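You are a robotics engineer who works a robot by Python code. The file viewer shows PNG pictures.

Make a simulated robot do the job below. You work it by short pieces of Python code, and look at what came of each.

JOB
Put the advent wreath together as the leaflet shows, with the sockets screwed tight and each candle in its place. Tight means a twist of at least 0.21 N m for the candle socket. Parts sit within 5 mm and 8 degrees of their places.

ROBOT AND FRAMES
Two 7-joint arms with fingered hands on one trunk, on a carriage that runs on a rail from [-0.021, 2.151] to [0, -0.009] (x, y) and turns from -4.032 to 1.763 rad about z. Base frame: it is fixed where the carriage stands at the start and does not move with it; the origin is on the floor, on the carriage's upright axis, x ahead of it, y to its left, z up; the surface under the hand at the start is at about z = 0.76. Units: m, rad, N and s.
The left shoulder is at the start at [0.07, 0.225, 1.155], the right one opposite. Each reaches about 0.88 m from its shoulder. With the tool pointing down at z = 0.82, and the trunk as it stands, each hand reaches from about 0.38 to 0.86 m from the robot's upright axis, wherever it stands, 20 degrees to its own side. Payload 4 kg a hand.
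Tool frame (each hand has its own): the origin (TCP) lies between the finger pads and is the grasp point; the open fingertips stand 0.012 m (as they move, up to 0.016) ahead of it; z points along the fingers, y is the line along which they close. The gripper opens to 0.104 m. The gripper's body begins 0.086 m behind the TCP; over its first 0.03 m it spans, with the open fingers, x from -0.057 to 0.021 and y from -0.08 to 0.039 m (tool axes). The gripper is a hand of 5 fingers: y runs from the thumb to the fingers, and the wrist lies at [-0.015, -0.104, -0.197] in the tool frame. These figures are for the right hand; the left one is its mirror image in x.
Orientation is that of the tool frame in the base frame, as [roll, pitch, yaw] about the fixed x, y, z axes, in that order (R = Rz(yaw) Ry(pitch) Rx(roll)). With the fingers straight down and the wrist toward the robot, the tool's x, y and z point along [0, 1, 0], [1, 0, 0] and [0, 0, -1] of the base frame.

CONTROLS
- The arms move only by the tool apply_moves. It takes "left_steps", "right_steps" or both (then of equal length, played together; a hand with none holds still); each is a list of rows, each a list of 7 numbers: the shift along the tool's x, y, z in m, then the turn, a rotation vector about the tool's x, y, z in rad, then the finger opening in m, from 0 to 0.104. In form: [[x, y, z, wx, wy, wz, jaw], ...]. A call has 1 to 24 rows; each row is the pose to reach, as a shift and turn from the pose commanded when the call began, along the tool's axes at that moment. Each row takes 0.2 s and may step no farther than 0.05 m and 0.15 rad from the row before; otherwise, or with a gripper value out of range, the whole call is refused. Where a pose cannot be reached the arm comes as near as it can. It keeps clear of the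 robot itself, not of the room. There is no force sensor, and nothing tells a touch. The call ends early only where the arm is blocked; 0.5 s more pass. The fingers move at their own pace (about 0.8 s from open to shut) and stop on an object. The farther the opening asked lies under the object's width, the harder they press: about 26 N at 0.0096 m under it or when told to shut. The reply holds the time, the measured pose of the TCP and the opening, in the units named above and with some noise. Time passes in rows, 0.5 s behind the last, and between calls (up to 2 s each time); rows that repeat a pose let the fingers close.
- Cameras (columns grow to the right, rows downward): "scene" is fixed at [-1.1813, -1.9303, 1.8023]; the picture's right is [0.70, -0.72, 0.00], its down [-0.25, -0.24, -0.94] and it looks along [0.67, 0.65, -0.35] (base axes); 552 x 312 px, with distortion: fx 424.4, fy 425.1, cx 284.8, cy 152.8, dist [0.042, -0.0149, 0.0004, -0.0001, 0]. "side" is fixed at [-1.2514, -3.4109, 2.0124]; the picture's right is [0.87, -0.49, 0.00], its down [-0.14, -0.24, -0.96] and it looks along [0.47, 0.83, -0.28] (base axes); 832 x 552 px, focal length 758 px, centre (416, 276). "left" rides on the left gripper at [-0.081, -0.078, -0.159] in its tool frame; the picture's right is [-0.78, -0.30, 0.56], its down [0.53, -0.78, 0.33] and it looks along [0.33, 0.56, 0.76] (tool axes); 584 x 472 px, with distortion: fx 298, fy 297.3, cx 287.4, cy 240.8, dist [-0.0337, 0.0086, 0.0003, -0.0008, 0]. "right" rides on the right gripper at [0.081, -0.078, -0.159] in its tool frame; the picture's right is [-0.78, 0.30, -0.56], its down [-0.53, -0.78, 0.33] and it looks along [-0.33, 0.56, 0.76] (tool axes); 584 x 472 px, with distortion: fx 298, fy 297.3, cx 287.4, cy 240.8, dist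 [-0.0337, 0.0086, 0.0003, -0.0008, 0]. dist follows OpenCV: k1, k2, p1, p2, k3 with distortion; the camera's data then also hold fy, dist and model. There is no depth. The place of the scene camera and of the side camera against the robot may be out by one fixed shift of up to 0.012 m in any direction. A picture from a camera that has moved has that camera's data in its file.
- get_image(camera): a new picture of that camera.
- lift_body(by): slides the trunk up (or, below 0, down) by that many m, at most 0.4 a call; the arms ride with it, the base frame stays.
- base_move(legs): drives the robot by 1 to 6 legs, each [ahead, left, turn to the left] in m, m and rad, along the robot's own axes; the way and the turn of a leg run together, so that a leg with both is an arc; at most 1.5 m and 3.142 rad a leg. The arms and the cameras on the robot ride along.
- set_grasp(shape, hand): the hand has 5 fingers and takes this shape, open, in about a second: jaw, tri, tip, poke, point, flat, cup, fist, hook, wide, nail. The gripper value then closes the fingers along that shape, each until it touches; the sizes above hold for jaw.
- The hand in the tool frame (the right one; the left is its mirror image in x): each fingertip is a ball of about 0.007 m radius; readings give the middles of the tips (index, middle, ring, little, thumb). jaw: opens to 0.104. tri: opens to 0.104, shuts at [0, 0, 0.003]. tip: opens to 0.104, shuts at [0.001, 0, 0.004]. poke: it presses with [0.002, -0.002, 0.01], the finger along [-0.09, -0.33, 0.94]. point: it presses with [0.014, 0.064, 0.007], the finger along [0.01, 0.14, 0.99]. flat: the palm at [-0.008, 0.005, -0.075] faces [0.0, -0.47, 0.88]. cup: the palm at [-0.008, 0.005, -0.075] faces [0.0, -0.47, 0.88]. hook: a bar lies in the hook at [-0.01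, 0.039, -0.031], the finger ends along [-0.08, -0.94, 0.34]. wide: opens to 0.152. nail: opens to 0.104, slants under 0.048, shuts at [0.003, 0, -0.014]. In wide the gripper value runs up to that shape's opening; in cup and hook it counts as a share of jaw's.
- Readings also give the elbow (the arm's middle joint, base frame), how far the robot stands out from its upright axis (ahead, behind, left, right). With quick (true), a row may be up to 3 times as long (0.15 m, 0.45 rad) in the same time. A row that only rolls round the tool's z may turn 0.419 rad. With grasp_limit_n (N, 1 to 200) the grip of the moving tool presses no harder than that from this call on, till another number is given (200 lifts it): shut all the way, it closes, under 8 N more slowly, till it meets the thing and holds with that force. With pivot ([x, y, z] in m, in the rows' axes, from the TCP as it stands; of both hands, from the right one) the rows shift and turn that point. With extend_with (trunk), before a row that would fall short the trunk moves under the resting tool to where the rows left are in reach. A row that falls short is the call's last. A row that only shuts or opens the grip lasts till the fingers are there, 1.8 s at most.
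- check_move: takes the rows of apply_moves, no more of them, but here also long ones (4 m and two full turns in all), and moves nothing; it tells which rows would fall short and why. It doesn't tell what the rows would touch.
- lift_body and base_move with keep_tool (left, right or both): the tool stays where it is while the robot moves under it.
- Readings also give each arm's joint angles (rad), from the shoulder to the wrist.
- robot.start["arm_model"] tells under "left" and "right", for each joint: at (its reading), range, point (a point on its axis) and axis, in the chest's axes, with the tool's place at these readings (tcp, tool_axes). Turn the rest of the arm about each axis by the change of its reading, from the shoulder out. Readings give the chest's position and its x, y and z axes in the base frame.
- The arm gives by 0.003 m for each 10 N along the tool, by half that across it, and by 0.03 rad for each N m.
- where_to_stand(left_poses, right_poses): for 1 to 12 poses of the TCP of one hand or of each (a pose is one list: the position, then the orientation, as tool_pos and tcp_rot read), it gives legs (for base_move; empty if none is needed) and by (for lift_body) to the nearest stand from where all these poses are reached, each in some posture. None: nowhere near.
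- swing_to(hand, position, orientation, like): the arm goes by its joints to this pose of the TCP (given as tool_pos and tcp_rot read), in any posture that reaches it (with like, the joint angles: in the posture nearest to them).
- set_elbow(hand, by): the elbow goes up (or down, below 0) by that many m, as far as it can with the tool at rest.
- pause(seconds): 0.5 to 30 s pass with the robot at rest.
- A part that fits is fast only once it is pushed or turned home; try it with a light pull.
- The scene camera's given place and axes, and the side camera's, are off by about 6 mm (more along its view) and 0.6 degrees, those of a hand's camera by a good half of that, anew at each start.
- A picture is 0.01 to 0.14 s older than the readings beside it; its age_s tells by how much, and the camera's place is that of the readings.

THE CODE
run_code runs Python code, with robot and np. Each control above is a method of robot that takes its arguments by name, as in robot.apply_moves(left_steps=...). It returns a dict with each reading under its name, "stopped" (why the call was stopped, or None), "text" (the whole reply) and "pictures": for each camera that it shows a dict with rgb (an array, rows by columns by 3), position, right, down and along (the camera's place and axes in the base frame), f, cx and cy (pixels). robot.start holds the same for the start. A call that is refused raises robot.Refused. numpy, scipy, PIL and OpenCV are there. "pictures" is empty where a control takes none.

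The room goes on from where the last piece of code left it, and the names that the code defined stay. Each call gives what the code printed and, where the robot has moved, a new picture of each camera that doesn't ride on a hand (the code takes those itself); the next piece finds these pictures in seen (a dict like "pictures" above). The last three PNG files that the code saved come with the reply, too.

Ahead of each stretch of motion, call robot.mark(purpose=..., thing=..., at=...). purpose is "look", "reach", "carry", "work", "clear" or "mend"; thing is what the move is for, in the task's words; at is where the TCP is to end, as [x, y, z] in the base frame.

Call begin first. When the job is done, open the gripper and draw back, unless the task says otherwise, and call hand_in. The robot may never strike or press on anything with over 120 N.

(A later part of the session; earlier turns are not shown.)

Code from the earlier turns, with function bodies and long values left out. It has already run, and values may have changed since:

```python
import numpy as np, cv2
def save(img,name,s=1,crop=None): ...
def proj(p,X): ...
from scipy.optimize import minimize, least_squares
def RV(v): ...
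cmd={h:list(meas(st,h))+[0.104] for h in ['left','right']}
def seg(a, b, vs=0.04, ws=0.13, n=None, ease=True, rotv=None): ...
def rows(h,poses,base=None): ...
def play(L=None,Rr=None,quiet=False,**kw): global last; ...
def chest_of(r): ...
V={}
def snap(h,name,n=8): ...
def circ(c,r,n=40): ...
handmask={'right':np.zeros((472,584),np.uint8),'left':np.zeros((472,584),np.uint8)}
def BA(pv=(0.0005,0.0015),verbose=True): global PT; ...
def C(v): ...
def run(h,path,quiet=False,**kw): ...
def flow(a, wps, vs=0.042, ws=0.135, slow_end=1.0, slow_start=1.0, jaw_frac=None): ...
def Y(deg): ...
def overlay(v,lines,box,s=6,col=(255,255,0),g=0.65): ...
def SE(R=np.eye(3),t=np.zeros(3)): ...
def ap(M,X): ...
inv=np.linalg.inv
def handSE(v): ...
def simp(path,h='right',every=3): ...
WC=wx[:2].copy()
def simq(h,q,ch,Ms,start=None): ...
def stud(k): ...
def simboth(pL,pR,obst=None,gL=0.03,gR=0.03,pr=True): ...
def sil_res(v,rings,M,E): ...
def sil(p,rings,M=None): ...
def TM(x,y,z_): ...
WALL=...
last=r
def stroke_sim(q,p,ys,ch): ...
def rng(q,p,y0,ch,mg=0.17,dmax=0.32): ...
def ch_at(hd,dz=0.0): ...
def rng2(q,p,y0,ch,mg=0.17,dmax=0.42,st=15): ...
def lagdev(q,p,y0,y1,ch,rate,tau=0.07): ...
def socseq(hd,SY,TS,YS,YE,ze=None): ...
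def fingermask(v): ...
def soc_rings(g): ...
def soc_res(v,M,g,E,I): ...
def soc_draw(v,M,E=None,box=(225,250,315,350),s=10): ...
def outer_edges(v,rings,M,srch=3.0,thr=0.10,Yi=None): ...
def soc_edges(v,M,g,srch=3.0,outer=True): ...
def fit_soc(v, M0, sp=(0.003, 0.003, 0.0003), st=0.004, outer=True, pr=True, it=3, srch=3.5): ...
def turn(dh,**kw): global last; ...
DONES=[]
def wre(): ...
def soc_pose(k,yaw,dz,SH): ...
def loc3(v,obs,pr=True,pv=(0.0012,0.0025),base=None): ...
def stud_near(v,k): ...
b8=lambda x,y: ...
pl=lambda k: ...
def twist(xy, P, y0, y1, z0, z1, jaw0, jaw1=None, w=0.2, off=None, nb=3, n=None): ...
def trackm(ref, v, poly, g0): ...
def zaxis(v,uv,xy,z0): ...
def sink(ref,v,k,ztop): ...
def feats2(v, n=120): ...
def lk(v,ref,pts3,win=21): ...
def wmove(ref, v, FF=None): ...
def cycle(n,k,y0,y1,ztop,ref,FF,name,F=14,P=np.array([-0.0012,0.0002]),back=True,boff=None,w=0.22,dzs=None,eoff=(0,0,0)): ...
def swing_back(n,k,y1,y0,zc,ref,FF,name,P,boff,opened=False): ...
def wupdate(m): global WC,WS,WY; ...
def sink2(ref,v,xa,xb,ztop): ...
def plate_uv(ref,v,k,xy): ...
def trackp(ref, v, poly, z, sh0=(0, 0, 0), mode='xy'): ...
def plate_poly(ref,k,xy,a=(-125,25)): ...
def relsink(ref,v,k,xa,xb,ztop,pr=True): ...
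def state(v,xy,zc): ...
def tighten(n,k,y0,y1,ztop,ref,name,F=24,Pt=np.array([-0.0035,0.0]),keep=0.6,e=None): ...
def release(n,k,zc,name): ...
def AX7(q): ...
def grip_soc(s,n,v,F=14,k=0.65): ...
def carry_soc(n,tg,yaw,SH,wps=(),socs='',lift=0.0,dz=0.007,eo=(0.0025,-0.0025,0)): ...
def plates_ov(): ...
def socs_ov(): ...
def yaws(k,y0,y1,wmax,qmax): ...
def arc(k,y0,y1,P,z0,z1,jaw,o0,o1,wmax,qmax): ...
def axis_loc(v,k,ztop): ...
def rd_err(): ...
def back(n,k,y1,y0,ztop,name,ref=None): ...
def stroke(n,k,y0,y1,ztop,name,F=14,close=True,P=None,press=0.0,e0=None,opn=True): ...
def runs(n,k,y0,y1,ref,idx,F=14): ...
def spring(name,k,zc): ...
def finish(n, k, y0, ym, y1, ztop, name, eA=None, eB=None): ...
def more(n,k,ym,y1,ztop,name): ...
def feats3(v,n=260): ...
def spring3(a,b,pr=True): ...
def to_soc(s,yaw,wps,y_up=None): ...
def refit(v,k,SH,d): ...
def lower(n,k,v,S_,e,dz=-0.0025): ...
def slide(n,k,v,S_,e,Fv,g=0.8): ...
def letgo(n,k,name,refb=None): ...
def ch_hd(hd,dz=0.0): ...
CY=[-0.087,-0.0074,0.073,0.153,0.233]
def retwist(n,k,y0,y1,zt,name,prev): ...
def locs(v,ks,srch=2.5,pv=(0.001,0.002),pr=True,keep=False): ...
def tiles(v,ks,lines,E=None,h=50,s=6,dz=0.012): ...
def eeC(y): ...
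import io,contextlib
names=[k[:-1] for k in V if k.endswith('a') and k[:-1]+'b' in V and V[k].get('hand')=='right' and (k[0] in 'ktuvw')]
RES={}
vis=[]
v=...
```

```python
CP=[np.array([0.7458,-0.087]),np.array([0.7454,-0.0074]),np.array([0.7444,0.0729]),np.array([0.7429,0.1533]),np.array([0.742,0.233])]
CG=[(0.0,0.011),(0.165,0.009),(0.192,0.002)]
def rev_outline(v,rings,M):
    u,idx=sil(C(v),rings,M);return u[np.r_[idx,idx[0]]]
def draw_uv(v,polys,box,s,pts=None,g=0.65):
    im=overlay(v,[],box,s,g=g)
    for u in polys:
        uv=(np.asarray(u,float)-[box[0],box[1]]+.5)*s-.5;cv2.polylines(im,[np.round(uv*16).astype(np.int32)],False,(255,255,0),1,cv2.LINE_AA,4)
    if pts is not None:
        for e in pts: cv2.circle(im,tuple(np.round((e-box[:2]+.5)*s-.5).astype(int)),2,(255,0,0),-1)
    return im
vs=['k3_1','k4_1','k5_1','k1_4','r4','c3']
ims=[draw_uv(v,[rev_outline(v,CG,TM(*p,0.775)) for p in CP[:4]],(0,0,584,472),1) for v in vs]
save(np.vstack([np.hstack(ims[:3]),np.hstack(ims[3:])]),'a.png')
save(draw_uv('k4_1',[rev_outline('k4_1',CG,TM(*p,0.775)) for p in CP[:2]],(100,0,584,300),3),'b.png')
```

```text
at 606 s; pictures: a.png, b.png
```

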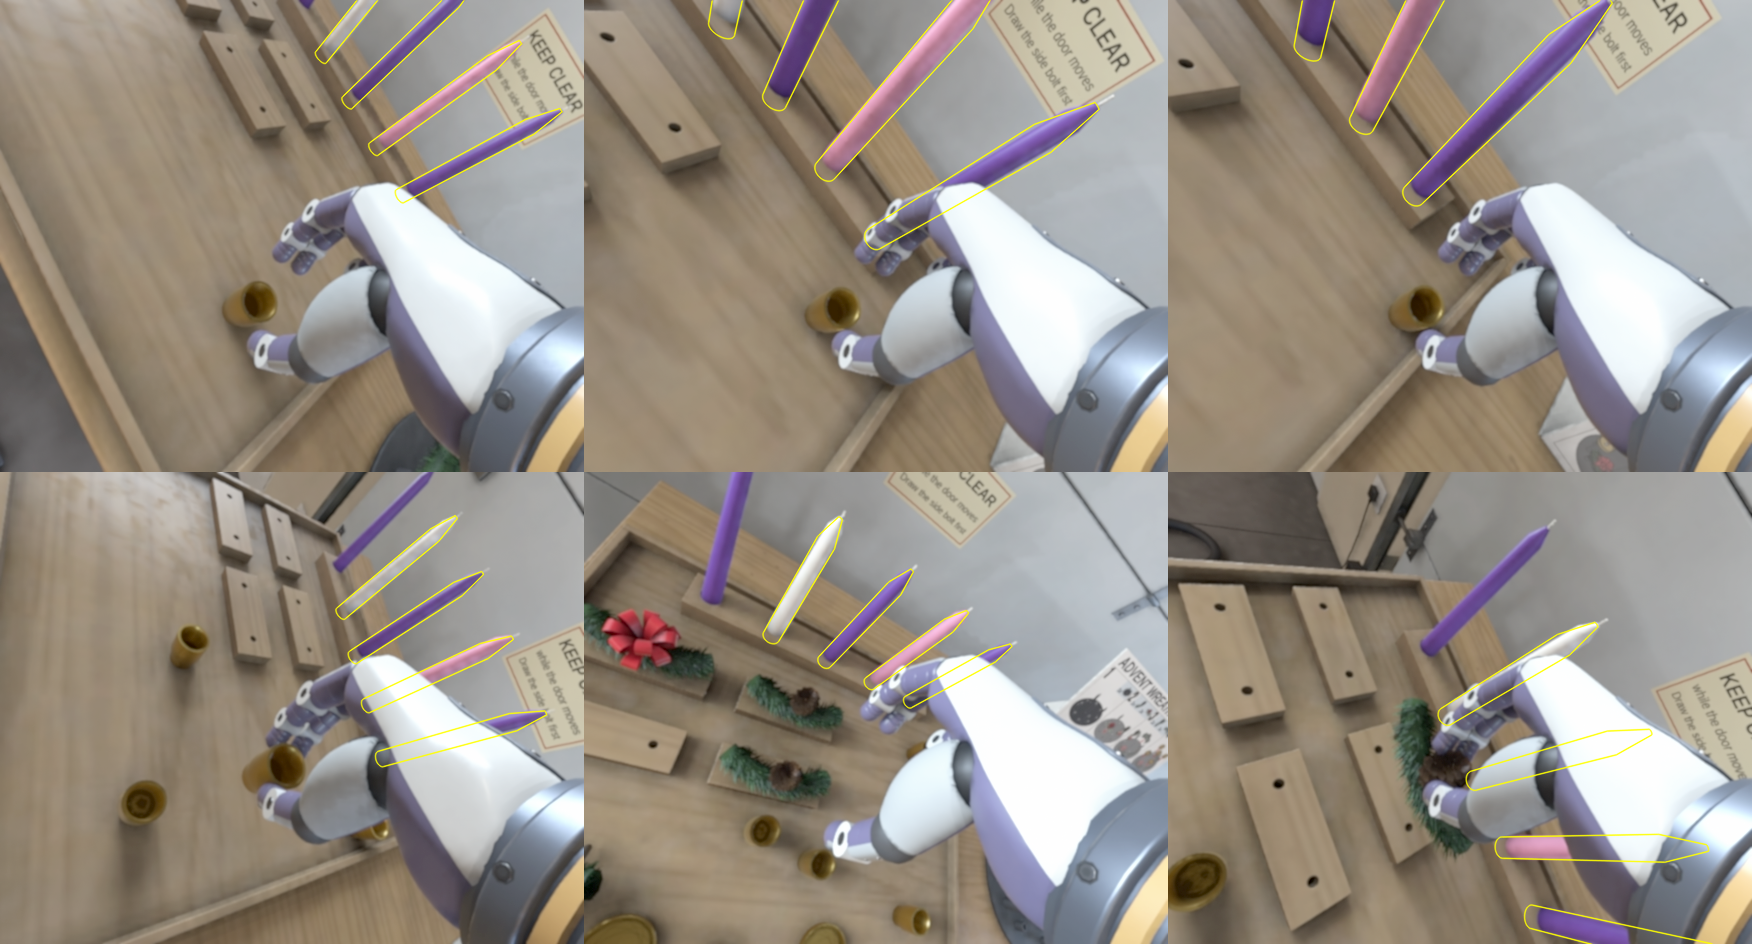

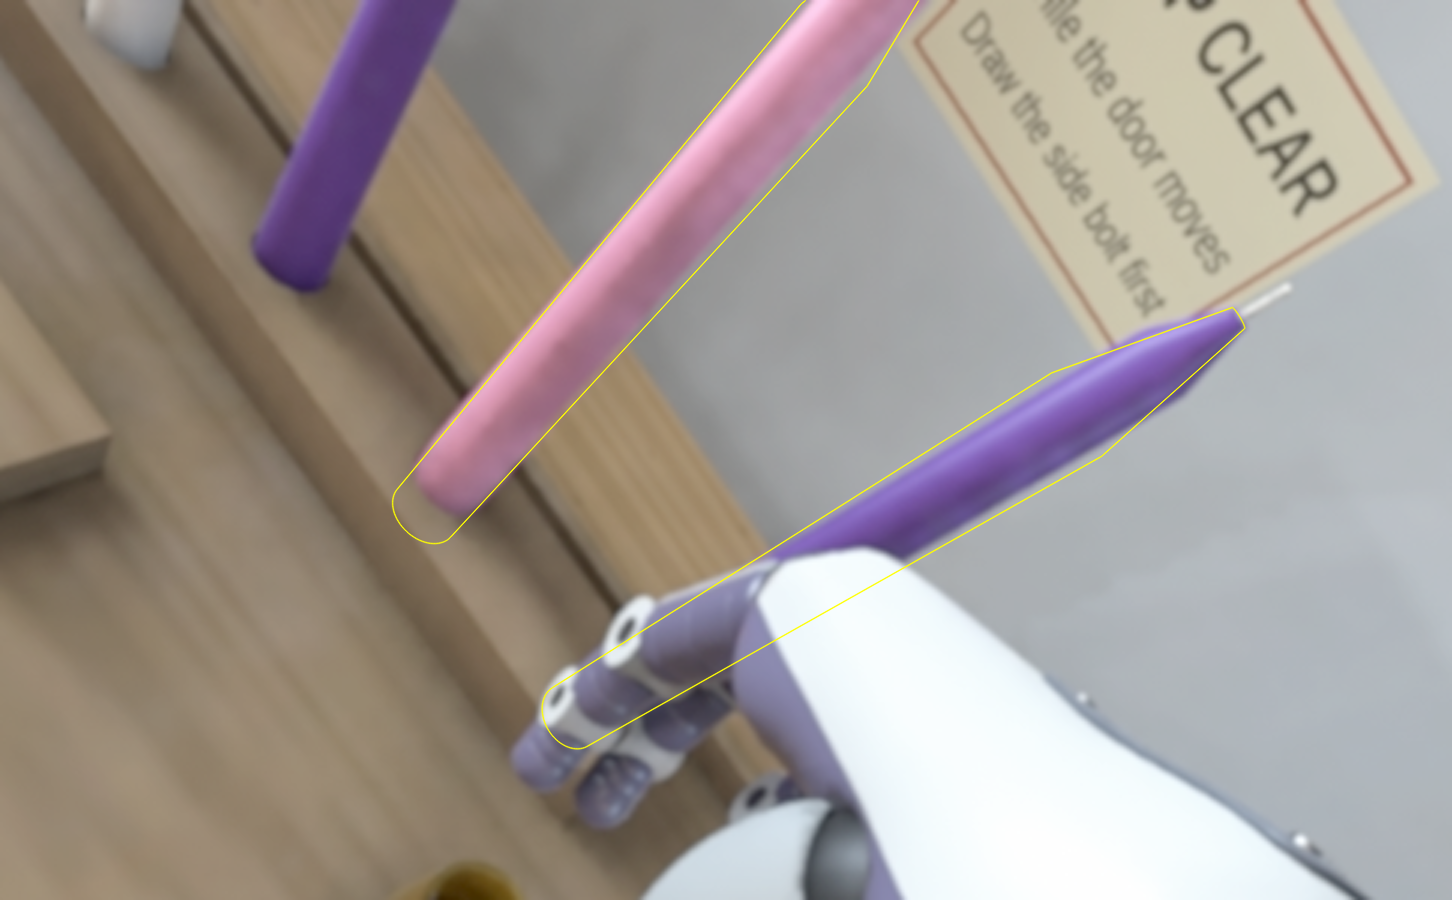

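```python
from scipy.ndimage import map_coordinates
def purp(v):
    im=V[v]['rgb'].astype(np.float32)+2;return ((im[...,0]+im[...,2])/2-im[...,1])
def cand_scan(v,M,zs,Yi=None,half=0.019,mask=None):
    p=C(v);Yi=purp(v) if Yi is None else Yi;out=[];ax=M[:3,2];ss=np.linspace(-half,half,153)
    for z in zs:
        X=ap(M,np.array([0,0,z]));d=X-p['position'];n=np.cross(ax,d);n/=np.linalg.norm(n);u=proj(p,X+ss[:,None]*n)
        if (u<2).any() or (u[:,0]>581).any() or (u[:,1]>469).any(): continue
        if mask is not None and mask[u[:,1].round().astype(int),u[:,0].round().astype(int)].any(): continue
        y=map_coordinates(Yi,u.T[::-1],order=1);k=np.argmax(np.convolve(y,np.ones(31)/31,'same'));e=[]
        for sg in (-1,1):
            t=y[k::sg] if sg>0 else y[k::-1];s_=ss[k::sg] if sg>0 else ss[k::-1]
            if len(t)<25: break
            bg=t[-8:].mean();g=-np.gradient(np.convolve(np.r_[[t[0]]*3,t,[t[-1]]*3],np.ones(7)/7,'valid'));j=np.argmax(g)
            if t[:10].mean()-bg<8 or j<3 or j>len(t)-6: break
            w=np.clip(g-0.5*g[j],0,None);w[np.abs(np.arange(len(t))-j)>12]=0;e.append((w*s_).sum()/w.sum())
        if len(e)==2: out.append([z,(e[0]+e[1])/2,(e[1]-e[0])/2,*n,np.linalg.norm(np.cross(ax,d))])
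    return np.array(out).reshape(-1,7)
hm=cv2.dilate(handmask['right'],np.ones((21,21),np.uint8))
zs=np.r_[np.arange(0.80,0.94,0.02),np.arange(0.94,0.968,0.004)]
for v,i in (('k5_1',0),('k4_1',0),('k4_1',1),('k3_1',1),('k3_1',0),('c3',4),('r4',2)):
    o=cand_scan(v,TM(*CP[i],0),zs,mask=hm);print(v,i,'z',np.round(o[:,0],3).tolist(),'\n   r',np.round(o[:,2]*1e3,1).tolist(),'\n   c',np.round(o[:,1]*1e3,1).tolist())
save(draw_uv('k5_1',[proj(C('k5_1'),circ([*CP[0],z_],0.0115,40)) for z_ in (0.785,0.79,0.795)],(210,140,310,240),9),'a.png')
```

```text
k5_1 0 z [0.8, 0.82, 0.84, 0.86, 0.88, 0.9, 0.92, 0.94, 0.944, 0.948] 
   r [11.1, 10.7, 9.7, 9.2, 8.6, 8.1, 7.7, 7.2, 7.2, 7.0] 
   c [-0.2, -0.0, -0.0, 0.0, 0.0, -0.1, -0.1, -0.1, -0.1, -0.1]
k4_1 0 z [0.92, 0.94, 0.944, 0.948, 0.952, 0.956, 0.96, 0.964] 
   r [7.6, 7.3, 7.1, 7.0, 6.9, 6.5, 4.8, 3.1] 
   c [0.2, 0.1, 0.1, 0.1, 0.1, 0.1, 0.1, 0.6]
k4_1 1 z [0.8, 0.82, 0.84, 0.86, 0.88, 0.9, 0.92] 
   r [11.3, 10.9, 10.1, 9.6, 9.1, 8.5, 8.0] 
   c [0.5, 0.6, 0.6, 0.6, 0.6, 0.5, 0.5]
k3_1 1 z [0.8, 0.82, 0.84, 0.86, 0.88, 0.9, 0.92, 0.94, 0.944, 0.948, 0.952, 0.956, 0.96, 0.964, 0.968] 
   r [11.3, 10.6, 10.2, 9.6, 9.1, 8.5, 8.1, 7.7, 7.6, 7.5, 7.4, 7.1, 5.3, 3.4, 2.4] 
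   c [0.1, 0.0, -0.1, -0.2, -0.2, -0.2, -0.2, -0.1, 0.0, -0.0, 0.0, 0.0, -0.3, -0.3, -0.3]
k3_1 0 z [0.84, 0.86, 0.88, 0.9, 0.92, 0.94, 0.944, 0.948, 0.952, 0.956, 0.96, 0.964, 0.968] 
   r [9.5, 9.1, 8.6, 8.2, 7.6, 7.0, 7.0, 6.9, 6.9, 6.7, 4.8, 3.2, 2.2] 
   c [-0.4, -0.5, -0.5, -0.6, -0.5, -0.7, -0.6, -0.6, -0.7, -0.6, -0.5, -0.6, -0.6]
c3 4 z [0.8, 0.82, 0.84, 0.86, 0.88, 0.9, 0.92, 0.94, 0.944, 0.948, 0.952, 0.956, 0.96, 0.964, 0.968] 
   r [10.9, 10.6, 9.9, 9.5, 8.9, 8.2, 7.7, 7.2, 7.1, 7.0, 7.0, 6.6, 5.3, 3.5, 2.3] 
   c [-0.3, -0.4, -0.4, -0.4, -0.5, -0.5, -0.6, -0.6, -0.7, -0.6, -0.6, -0.6, -0.7, -0.7, -0.6]
r4 2 z [0.8, 0.82, 0.84, 0.86, 0.88, 0.9, 0.92, 0.94, 0.944, 0.948, 0.952, 0.956, 0.96, 0.964, 0.968] 
   r [10.9, 10.8, 10.1, 9.4, 8.7, 8.3, 7.4, 6.6, 6.5, 6.3, 6.3, 5.8, 4.4, 3.1, 2.6] 
   c [0.3, 0.5, 0.2, 0.3, 0.4, 0.3, 0.6, 0.6, 0.6, 0.9, 1.0, 1.0, 1.1, 0.7, 0.5]
at 606 s; pictures: a.png
```

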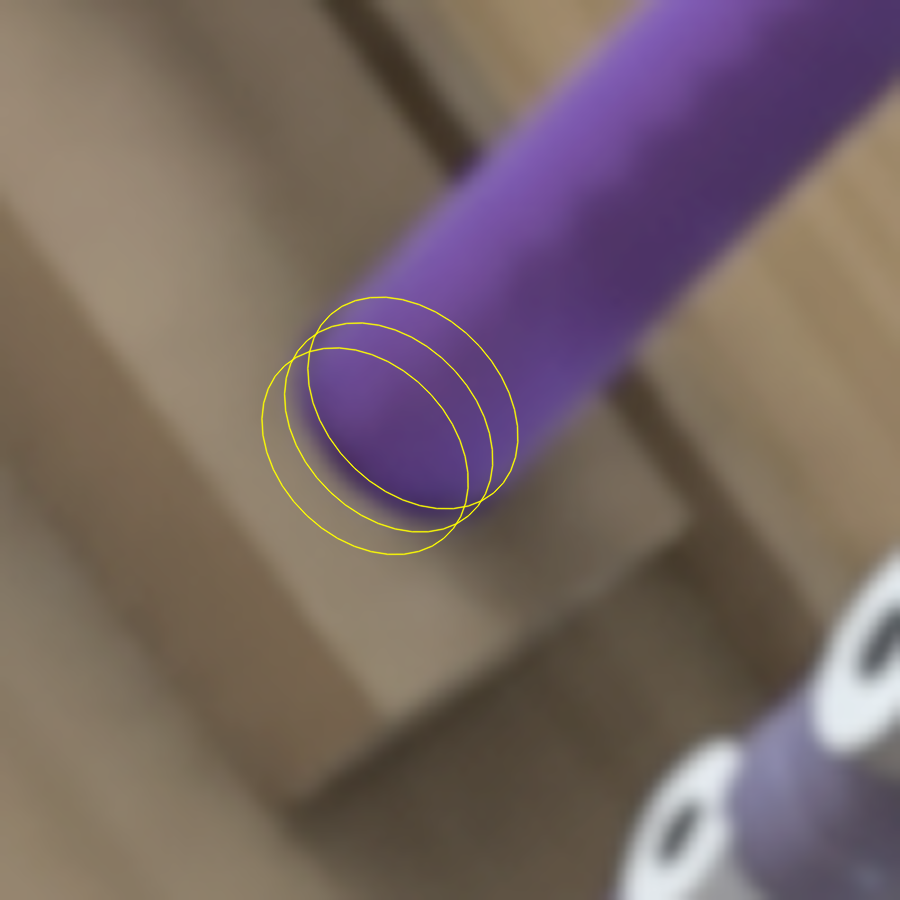

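```python
GL=0.156;ZG=0.925
def stop_(k): return stud(k)[2]+0.030
ORDER=['FR','NR','NL','C','FL']
c=cmd['right'];ch0=chest_of(last);q0=np.array(last['right_joint angles']);h0=last['robot x, y, heading'][2];print(last['robot x, y, heading'],ch0[0])
def seqsim(hd,yp,yq,dz=0.0,pr=False,ya=-20):
    A=SE(Y(ya),np.array([0.53,-0.41,0.99]))
    E,mg,dq,qs,els=simq('right',q0,ch0,[SE(c[1],c[0]+[0,0,0.03]),A]);q=qs[-1];ch=ch_hd(hd,dz);res=[]
    for i,k in enumerate(ORDER):
        s=stud(k)[:2];zt_=stop_(k)
        Ms=[SE(Y(yp[i]),np.r_[CP[i]+[0.0,-0.03],0.97]),SE(Y(yp[i]),np.r_[CP[i],ZG]),SE(Y(yp[i]),np.r_[CP[i],ZG+0.05]),SE(Y(yq[i]),np.r_[s,zt_+GL+0.025]),SE(Y(yq[i]),np.r_[s,zt_+GL-0.025]),SE(Y(yq[i]),np.r_[s,zt_+GL+0.045])]
        E,mg,dq,qs,els=simq('right',q,ch,Ms)
        if len(qs)<len(Ms): res.append((E,mg,dq));break
        q=qs[-1];res.append((E,mg,dq))
        if pr: print(k,'E %.4f mg %.2f dq %.1f'%(E,mg,dq),'\n   pick',np.round(qs[1],2),np.round(els[1],2),'\n   place',np.round(qs[4],2),np.round(els[4],2))
    return res
for hd in (0.3,0.38,0.46):
    print('heading',hd);seqsim(hd,[25,25,28,30,32],[20,20,25,25,25],pr=True)
```

```text
[-0.0001, 0.0008, -0.096] [ 0.0008 -0.0004  1.2367]
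heading 0.3
FR E 0.0001 mg 0.67 dq 2.4 
   pick [ 1.27  0.86 -1.43  1.37  1.1  -0.85  0.5 ] [ 0.42 -0.36  1.17] 
   place [ 1.33  1.88 -1.53  1.56  1.96 -0.8  -0.53] [ 0.16 -0.53  1.26]
NR E 0.0002 mg 0.24 dq 3.9 
   pick [ 1.25  0.68 -1.37  1.3   0.98 -0.93  0.6 ] [ 0.45 -0.3   1.15] 
   place [ 1.34  2.28 -1.62  2.03  1.89 -0.7  -0.47] [ 0.02 -0.51  1.28]
NL E 0.0002 mg 0.23 dq 4.6 
   pick [ 1.17  0.46 -1.19  1.16  0.86 -1.02  0.52] [ 0.45 -0.23  1.12] 
   place [ 0.94  2.07 -1.31  2.27  1.48 -0.52  0.19] [ 0.12 -0.52  1.33]
C E 0.0002 mg 0.23 dq 5.1 
   pick [ 1.15  0.2  -1.03  0.94  0.72 -1.06  0.43] [ 0.45 -0.15  1.11] 
   place [ 0.82  2.06 -1.19  1.93  2.06 -0.56 -0.42] [ 0.13 -0.52  1.34]
FL E 0.0002 mg 0.30 dq 6.0 
   pick [ 1.21 -0.1  -0.84  0.53  0.58 -0.97  0.28] [ 0.43 -0.05  1.13] 
   place [-0.26  1.17  0.52  1.76  1.32 -1.22 -0.15] [ 0.22 -0.5   1.11]
heading 0.38
FR E 0.0003 mg 0.55 dq 2.5 
   pick [ 1.25  0.99 -1.44  1.45  1.09 -0.83  0.54] [ 0.43 -0.37  1.18] 
   place [ 1.38  2.   -1.59  1.56  1.99 -0.8  -0.57] [ 0.16 -0.52  1.26]
NR E 0.0002 mg 0.12 dq 4.0 
   pick [ 1.21  0.81 -1.34  1.39  0.96 -0.94  0.64] [ 0.45 -0.31  1.15] 
   place [ 1.36  2.41 -1.66  2.02  1.95 -0.71 -0.55] [ 0.02 -0.5   1.29]
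NL E 0.0003 mg 0.21 dq 4.9 
   pick [ 1.09  0.57 -1.08  1.26  0.81 -1.07  0.54] [ 0.46 -0.24  1.11] 
   place [ 0.81  2.22 -1.33  2.29  1.6  -0.35  0.1 ] [ 0.13 -0.49  1.37]
C E 0.0002 mg 0.21 dq 5.9 
   pick [ 1.02  0.27 -0.79  1.07  0.57 -1.16  0.38] [ 0.45 -0.15  1.07] 
   place [ 0.88  2.17 -1.32  1.94  2.17 -0.53 -0.54] [ 0.14 -0.5   1.35]
heading 0.46
FR E 0.0001 mg 0.43 dq 2.5 
   pick [ 1.23  1.13 -1.44  1.51  1.09 -0.81  0.58] [ 0.44 -0.37  1.18] 
   place [ 1.43  2.11 -1.64  1.56  2.01 -0.82 -0.62] [ 0.16 -0.51  1.26]
at 606 s; pictures: none, as the robot has not moved
```

```python
ZB=0.7687;CL=0.967-ZB
def crad(z): return np.interp(z,[0,0.025,0.955-ZB,CL,CL+0.008],[0.011,0.0112,0.0069,0.002,0.001])
def cand_sph(xy=None,zb=ZB,M=None):
    M=TM(xy[0],xy[1],zb) if M is None else M;z=np.r_[np.arange(0.008,CL-0.01,0.007),CL-0.006,CL,CL+0.007];return np.c_[ap(M,np.c_[0*z,0*z,z]),crad(z)]
INRACK=[0,1,2,3,4];DONEC=[]
def sfloor(k): return stop_(k)-0.023
def OBC(skip=None,skipk=None):
    L=[WALL,wre()]+[cand_sph(CP[i]) for i in INRACK if i!=skip]+[cand_sph(stud(k)[:2],sfloor(k)) for k in DONEC if k!=skipk];return np.vstack(L)
COL=['purple','pink','purple','white','purple']
def to_cand(i,yaw,wps,eo=(0.0045,-0.0025,0.0018),jaw=0.046,first=None):
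    c=cmd['right'];R=Y(yaw);g=[np.r_[CP[i],ZG]-np.array(eo),R,jaw]
    a1=[g[0]+R@[-0.055,-0.004,-0.04],R,jaw];a2=[g[0]+R@[-0.012,0,-0.012],R,jaw]
    pre=first or [];st=pre[-1] if pre else c
    return pre+flow(st,list(wps)+[a1,a2,g],vs=0.042)
c=cmd['right'];u=[c[0]+[0,0,0.016],c[1],0.046]
pR=to_cand(0,10,[[c[0]+[0.002,0.004,0.045],Y(-72),0.046],[[0.57,-0.35,0.965],Y(-40),0.046],[[0.67,-0.23,0.975],Y(-5),0.046]],first=seg(c,u,n=2,ease=False))
o=simboth(None,pR,OBC());print(np.round(o[:,2],3));_=simp(pR,every=4)
print(robot.check_move(right_steps=rows('right',pR))['text'][:300])
```

```text
rows 17 arm-arm 0.297 (row 16) obst L 0.128 R 0.007 (row 0) ik err [0.0001 0.0001] marg [0.48 0.28] 
 qL [-0.22  1.2  -0.17  2.03 -0.18 -0.34 -0.04] qR [ 1.32  0.15 -1.46  0.89  0.98 -0.91  0.6 ] elbows [0.11 0.53 1.11] [ 0.37 -0.29  1.16]
[0.007 0.01  0.018 0.033 0.046 0.065 0.078 0.083 0.095 0.118 0.146 0.125 0.085 0.05  0.023 0.01  0.009]
0 [ 1.13  0.93 -1.42  1.73  0.71 -1.71  2.04] [ 0.22 -0.51  1.15] 0.0001 m 0.30
4 [ 1.23  0.94 -1.41  1.81  0.72 -1.65  1.79] [ 0.23 -0.51  1.17] 0.0000 m 0.36
8 [ 1.31  0.81 -1.42  1.71  0.76 -1.38  1.34] [ 0.27 -0.49  1.18] 0.0000 m 0.63
12 [ 1.36  0.49 -1.43  1.29  0.94 -1.07  0.8 ] [ 0.34 -0.4   1.18] 0.0000 m 0.89
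16 [ 1.32  0.15 -1.46  0.89  0.98 -0.91  0.6 ] [ 0.37 -0.29  1.16] 0.0000 m 0.55
every row is in reach
right fingertips at the last pose, as now bent (base frame): [[0.772, -0.073, 0.921], [0.775, -0.09, 0.921], [0.741, -0.112, 0.981], [0.742, -0.123, 0.987], [0.712, -0.092, 0.922]]
at 606 s; pictures: scene, side
```

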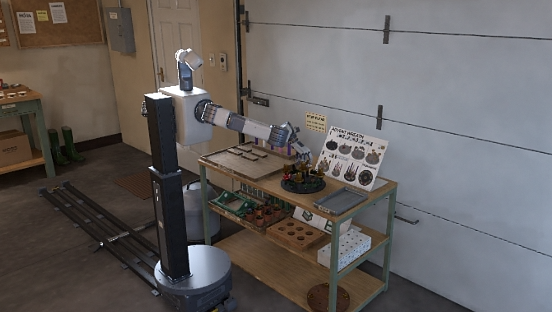

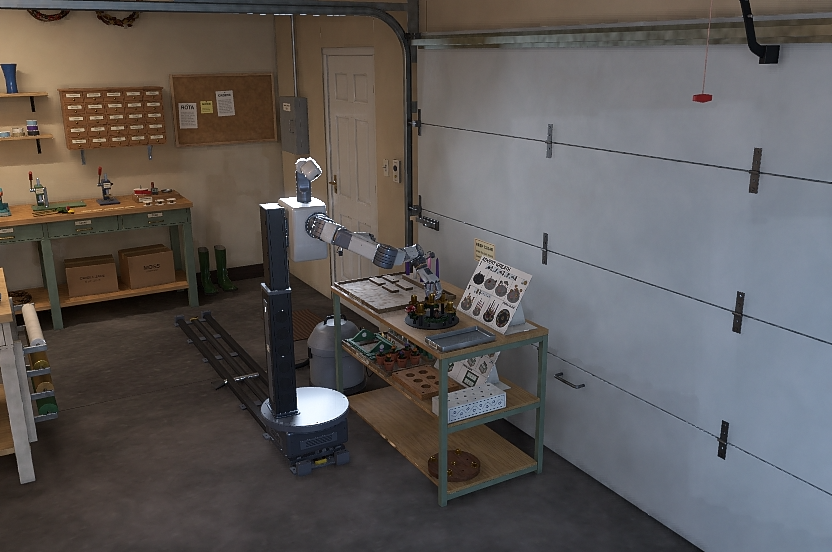

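```python
pR=to_cand(0,10,[[c[0]+[0.002,0.004,0.045],Y(-72),0.046],[[0.57,-0.35,0.965],Y(-40),0.05],[[0.67,-0.23,0.975],Y(-5),0.052]],first=seg(c,u,n=2,ease=False),jaw=0.052)
robot.mark(purpose='reach',thing='first purple candle',at=[0.746,-0.087,0.925])
r=run('right',pR);v='m1_1';snap('right',v,12);print(r['right_fingertips'])
CG=[(0,0.011),(0.025,0.0112),(0.955-ZB,0.0069),(CL,0.002)]
print('axis in hand',np.round(ap(inv(handSE(v)),np.r_[CP[0],ZG])*1e3,1))
save(draw_uv(v,[rev_outline(v,CG,TM(*p,ZB)) for p in CP[:2]],(0,0,584,472),2),'a.png')
save(draw_uv(v,[rev_outline(v,CG,TM(*CP[0],ZB))],(180,220,380,380),8),'b.png')
```

```text
right pos [ 0.7449 -0.0887  0.9279] err mm [ 3.6 -4.2  4.7] rot err [ 0.001 -0.005  0.001] gap 0.0507 q [1.325, 0.147, -1.44, 0.869, 0.984, -0.913, 0.576]
[[0.0089, 0.0321, 0.0043], [-0.0095, 0.033, 0.0039], [-0.025, -0.0071, -0.0566], [-0.0365, -0.008, -0.0619], [-0.0001, -0.0334, 0.0034]]
axis in hand [ 0.6 -0.7  2.2]
at 610 s; pictures: scene, side, a.png, b.png
```

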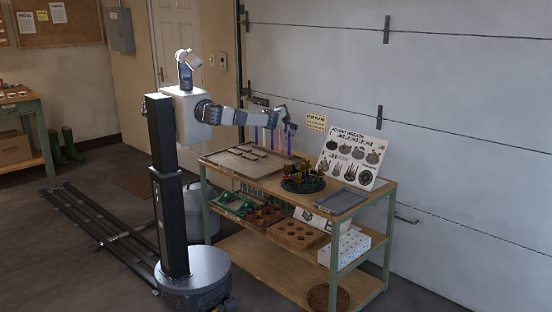

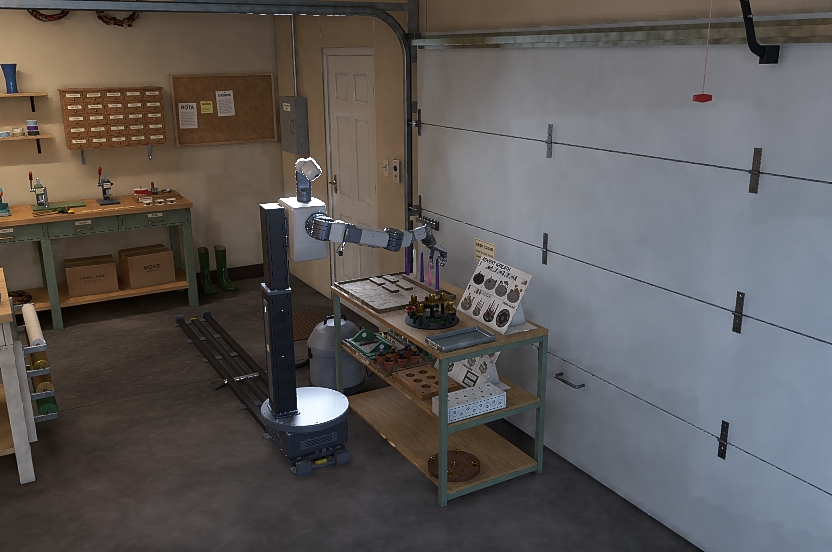

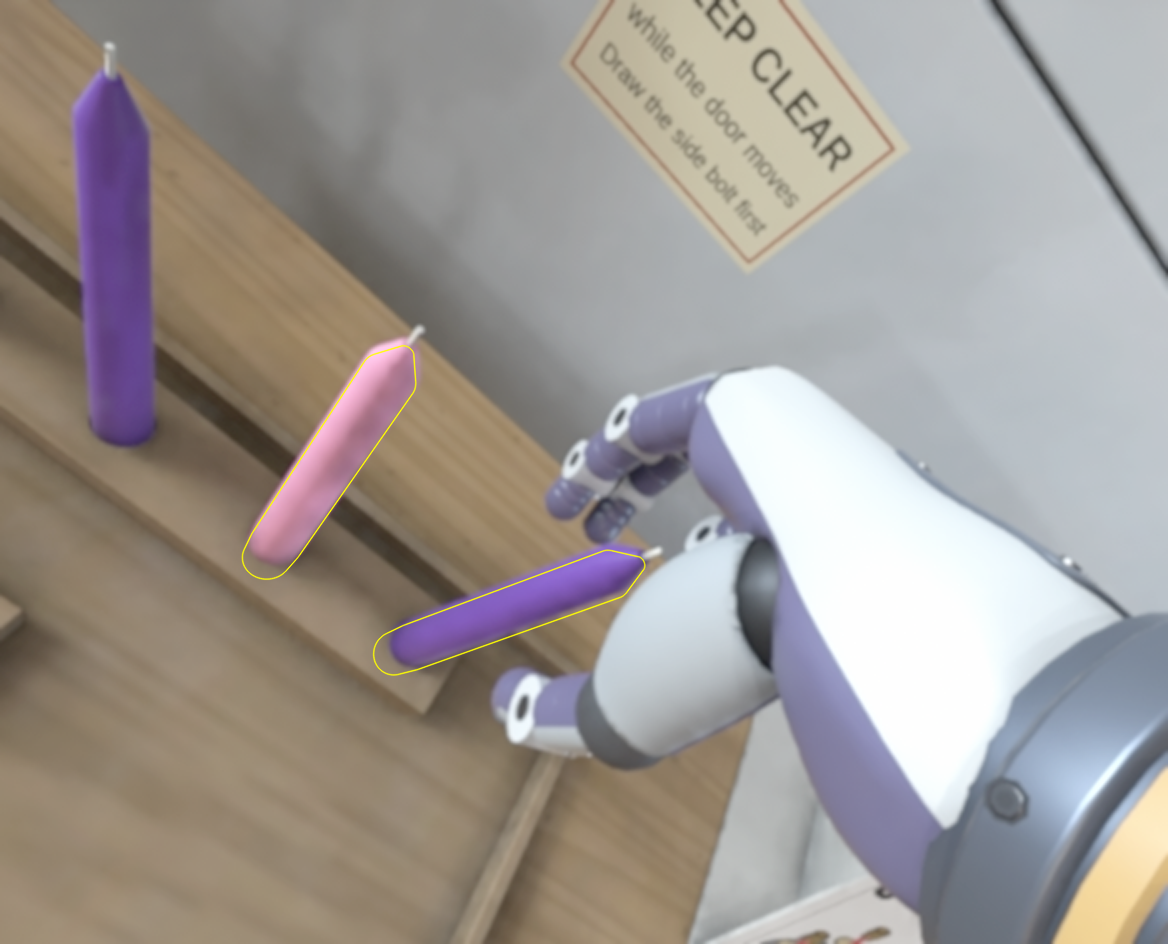

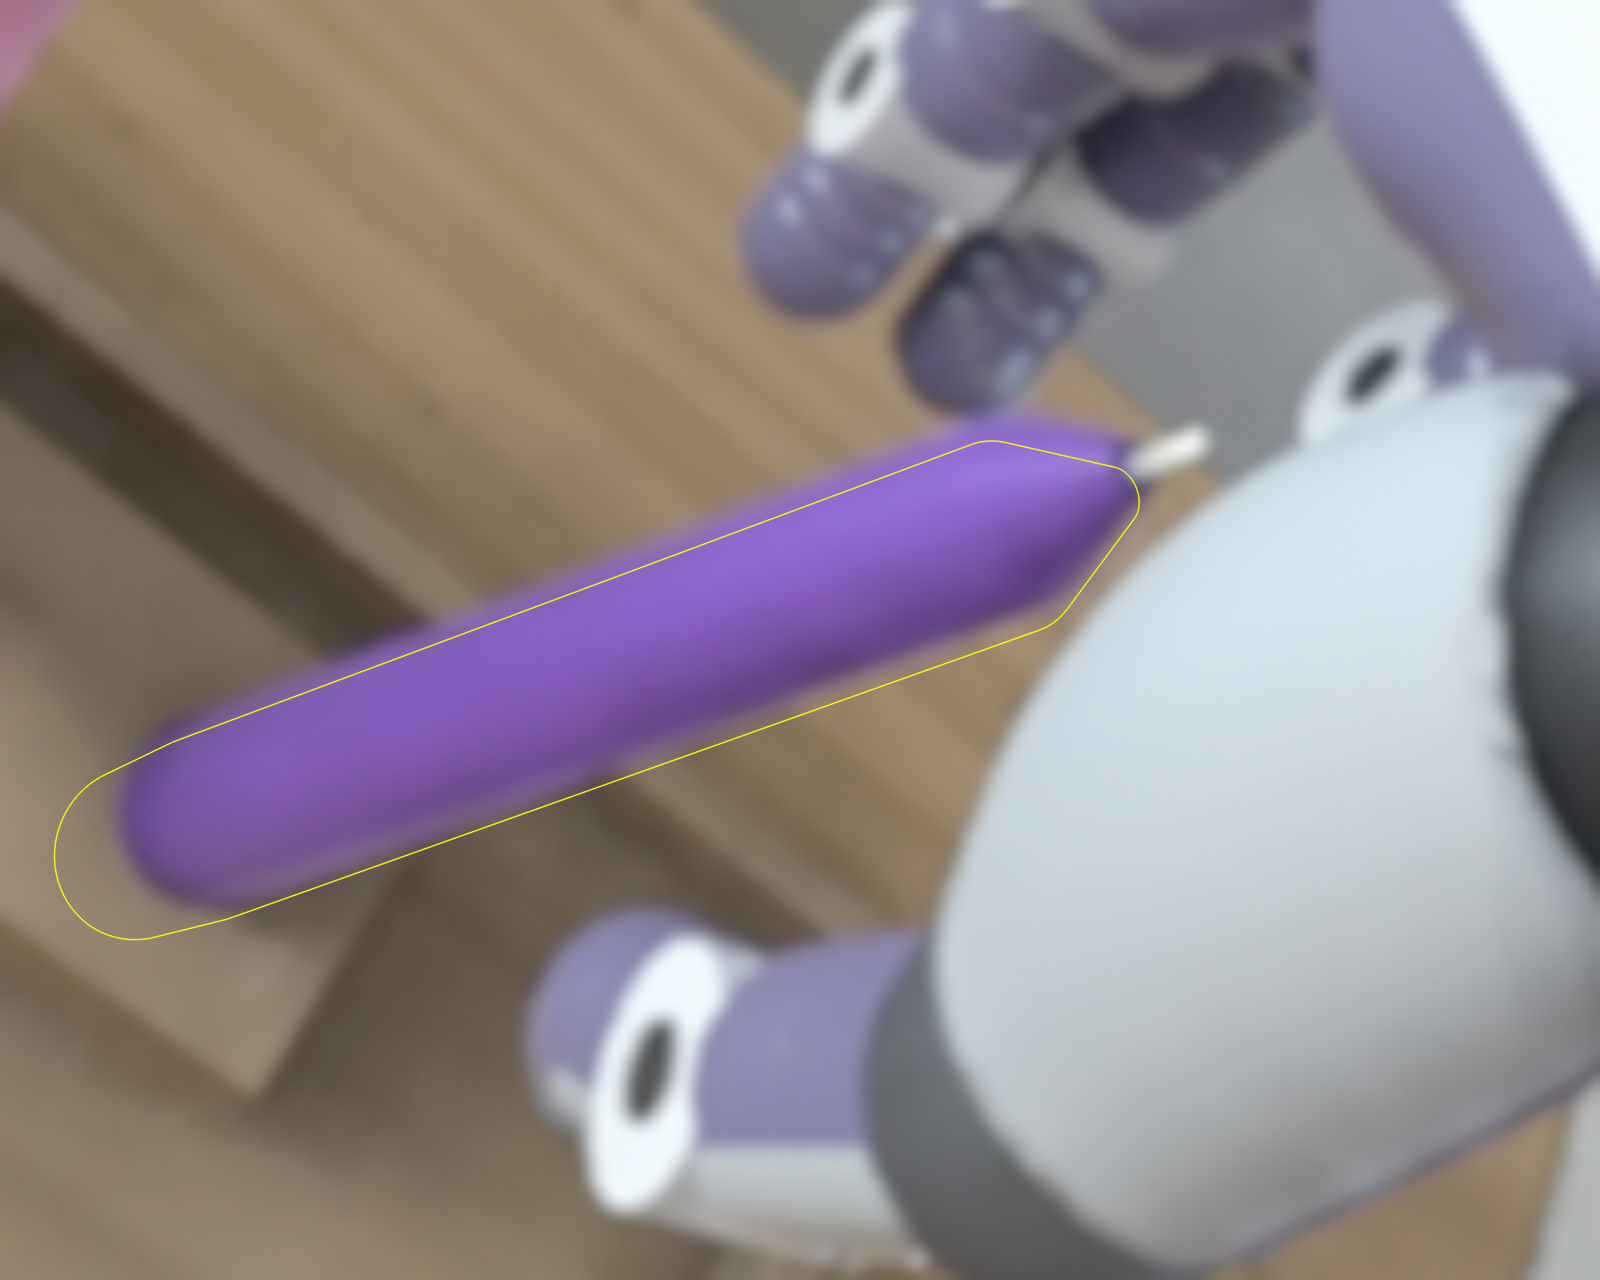

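```python
def cand_img(v,col):
    im=V[v]['rgb'].astype(np.float32)
    if col=='white': return im.min(2)/255
    return ((im[...,0]+im[...,2])/2-im[...,1])/70
def cand_edges(v,rings,M,col,srch=3.0,mask=None,step=2.0):
    p=C(v);u,idx=sil(p,rings,M);Hh=u[idx];cen=Hh.mean(0);Yi=cand_img(v,col);out=[]
    Hc=np.vstack([Hh,Hh[:1]]);L=np.r_[0,np.cumsum(np.linalg.norm(np.diff(Hc,axis=0),axis=1))]
    g=lambda s:np.array([np.interp(s%L[-1],L,Hc[:,k]) for k in (0,1)])
    for s in np.arange(0,L[-1],step):
        q=g(s);t=g(s+1.5)-g(s-1.5);n=np.array([t[1],-t[0]]);n/=np.linalg.norm(n);n*=np.sign(n@(q-cen))
        if not(8<q[0]<576 and 8<q[1]<464): continue
        if mask is not None and mask[int(round(q[1])),int(round(q[0]))]: continue
        ss=np.arange(-srch-2.5,srch+2.51,0.25);y=map_coordinates(Yi,(q+ss[:,None]*n).T[::-1],order=1);gr=-np.gradient(np.convolve(np.r_[[y[0]]*2,y,[y[-1]]*2],np.ones(5)/5,'valid'))
        j=8+np.argmax(gr[8:-8]);a,b=y[max(0,j-9):j-5].mean(),y[j+6:j+10].mean()
        if a-b<(0.16 if col!='white' else 0.07): continue
        w=np.clip(gr-0.4*gr[j],0,None);w[np.abs(np.arange(len(y))-j)>8]=0;out.append(q+n*((w*ss).sum()/w.sum()))
    return np.array(out).reshape(-1,2)
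def fit_cand(v,M0,col,rings,piv,sp=(0.003,0.003,0.0001),st=0.001,mask=None,srch=5,pr=True,extra=None):
    cen=np.array([0,0,piv]);pose=lambda x:M0@SE(np.eye(3),cen+x[:3])@SE(RV(np.r_[x[3:5],0]))@SE(np.eye(3),-cen);x=np.zeros(6)
    for i in range(3):
        E=cand_edges(v,rings,pose(x),col,srch=srch if i==0 else 2.0,mask=mask)
        o=least_squares(lambda x:np.r_[(sil_res(v,rings,pose(x),E)-x[5])/0.6,x[:3]/np.array(sp),x[3:5]/st,x[5]/0.4,extra(pose(x)) if extra else []],x,x_scale=[1e-3]*3+[1e-2]*2+[1],loss='cauchy',f_scale=1.5,max_nfev=25);x=o.x
    if pr: print(v,'cand d',np.round(x[:3]*1e3,2),'tilt',np.round(np.degrees(x[3:5]),2),'bias px %.2f'%x[5],'n',len(E),'med',round(np.median(np.abs(o.fun[:len(E)]))*0.6,2))
    return pose(x),E
RK=[(0.7935-ZB,0.0112),(0.955-ZB,0.0069),(CL,0.002)]
v='m1_1';M,E=fit_cand(v,TM(*CP[0],ZB),'purple',RK,0.156);A=inv(handSE(v))@M;print('axis in hand',np.round(ap(A,np.array([0,0,0.156]))*1e3,2),'wick',proj(C(v),ap(M,np.array([0,0,0.9747-ZB]))))
save(draw_uv(v,[rev_outline(v,RK,M),proj(C(v),ap(M,np.array([[0,0,CL],[0,0,0.9747-ZB]])))],(180,220,380,380),8,E),'b.png')
```

```text
m1_1 cand d [ 2.1   0.24 -0.01] tilt [-0.01 -0.01] bias px 0.18 n 148 med 0.13
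axis in hand [0.44 1.46 2.48] wick [[329.6228 274.6801]]
at 610 s; pictures: b.png
```

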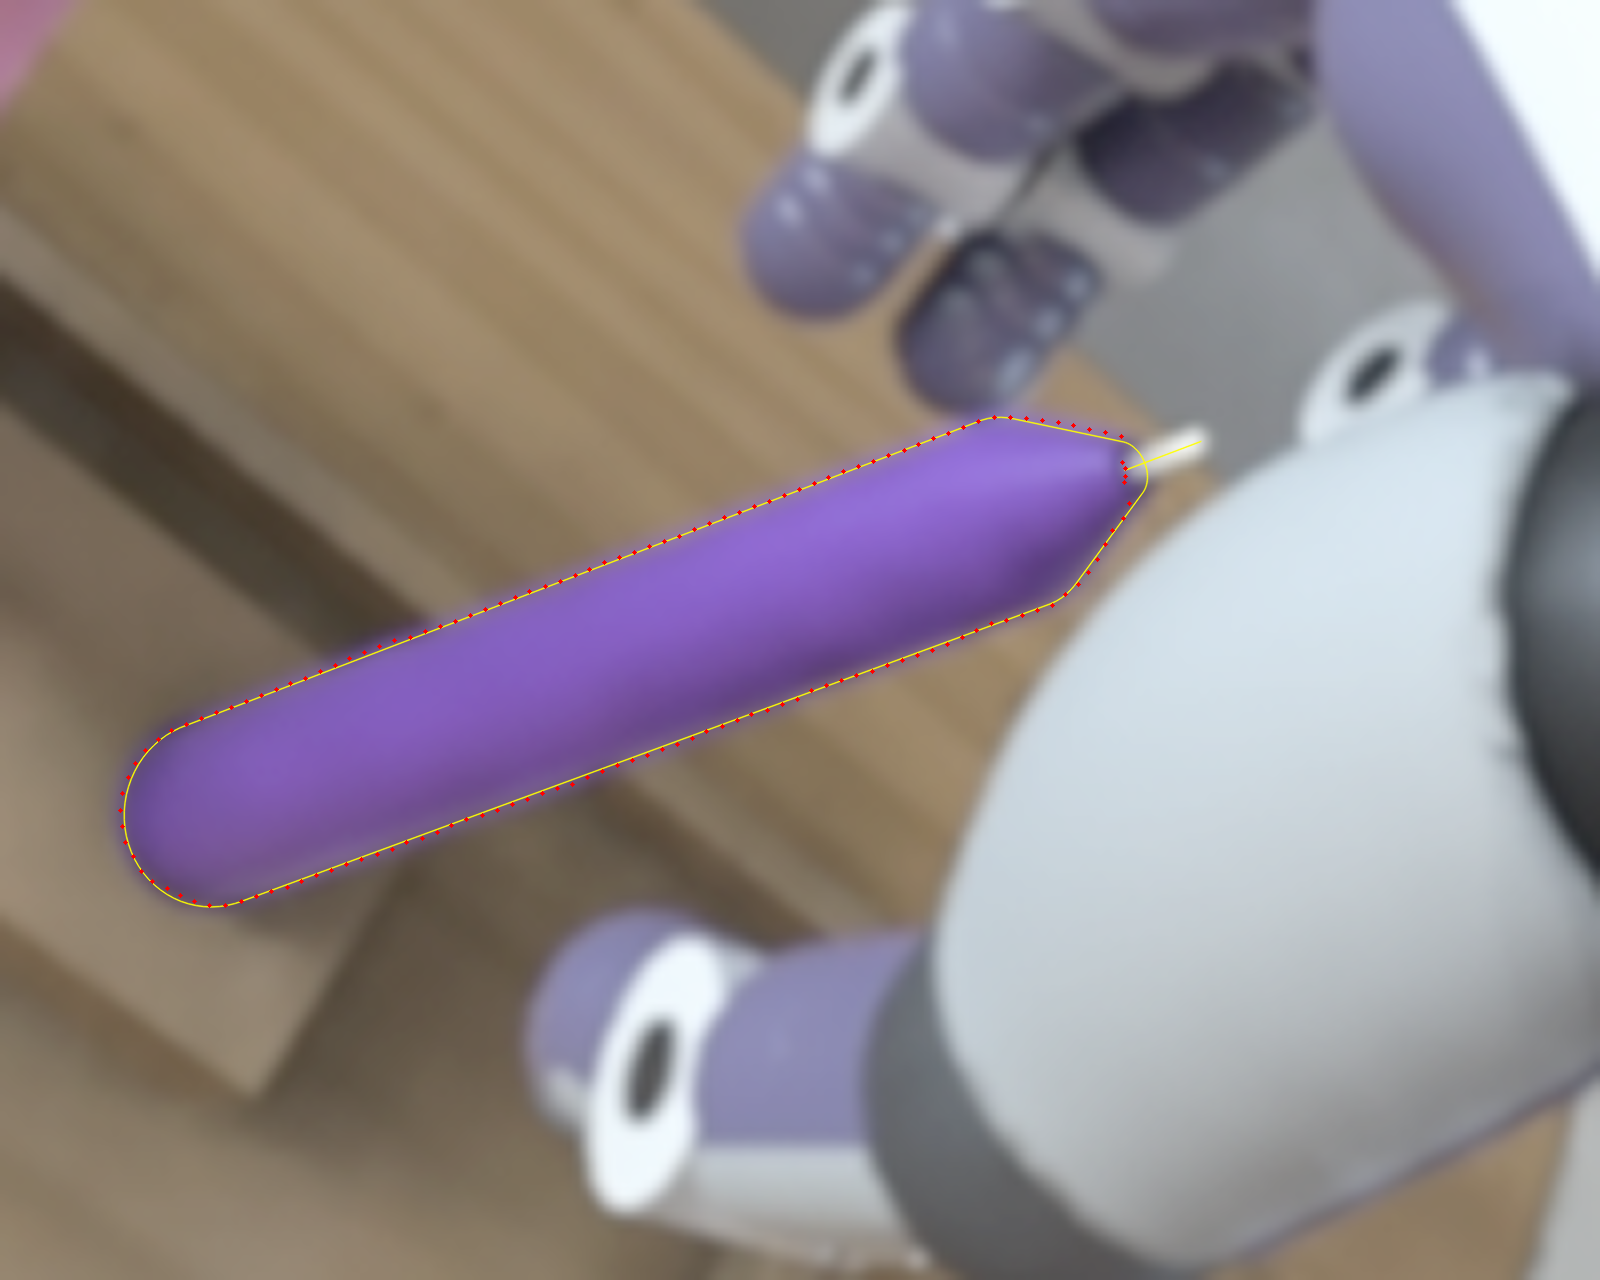

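```python
c=cmd['right']
r=play(Rr=[[c[0],c[1],0.0]],grasp_limit_n=16);print(r['right_fingertips']);snap('right','m1_2',12)
fm=np.zeros((472,584),np.uint8);cv2.circle(fm,(274,278),17,1,-1);cv2.circle(fm,(293,282),15,1,-1);cv2.circle(fm,(265,322),17,1,-1);fm[310:,262:]=1
M2,E=fit_cand('m1_2',handSE('m1_2')@A,'purple',RK,0.0,sp=(0.001,0.001,0.0001),st=0.01,mask=fm,srch=3);A2=inv(handSE('m1_2'))@M2;print('axis in hand',np.round(ap(A2,np.array([0,0,0.156]))*1e3,2),np.degrees(A2[:2,2]))
save(np.hstack([overlay('m1_2',[],(180,240,350,360),5),draw_uv('m1_2',[rev_outline('m1_2',RK,M2)],(180,240,350,360),5,E)]),'b.png')
```

```text
right pos [ 0.745  -0.0892  0.9276] err mm [ 3.7 -4.7  4.4] rot err [ 0.002 -0.004 -0.001] gap 0.0082 q [1.323, 0.148, -1.438, 0.869, 0.983, -0.911, 0.578]
[[0.0083, 0.0107, 0.0039], [-0.009, 0.0071, 0.0037], [-0.0253, -0.0073, -0.0582], [-0.0365, -0.0083, -0.0646], [0.0009, -0.011, 0.0019]]
m1_2 cand d [-0.2   0.16 -0.  ] tilt [-0.48  0.36] bias px 0.19 n 111 med 0.2
axis in hand [1.74 2.49 2.49] [0.3817 0.6792]
at 612 s; pictures: scene, side, b.png
```

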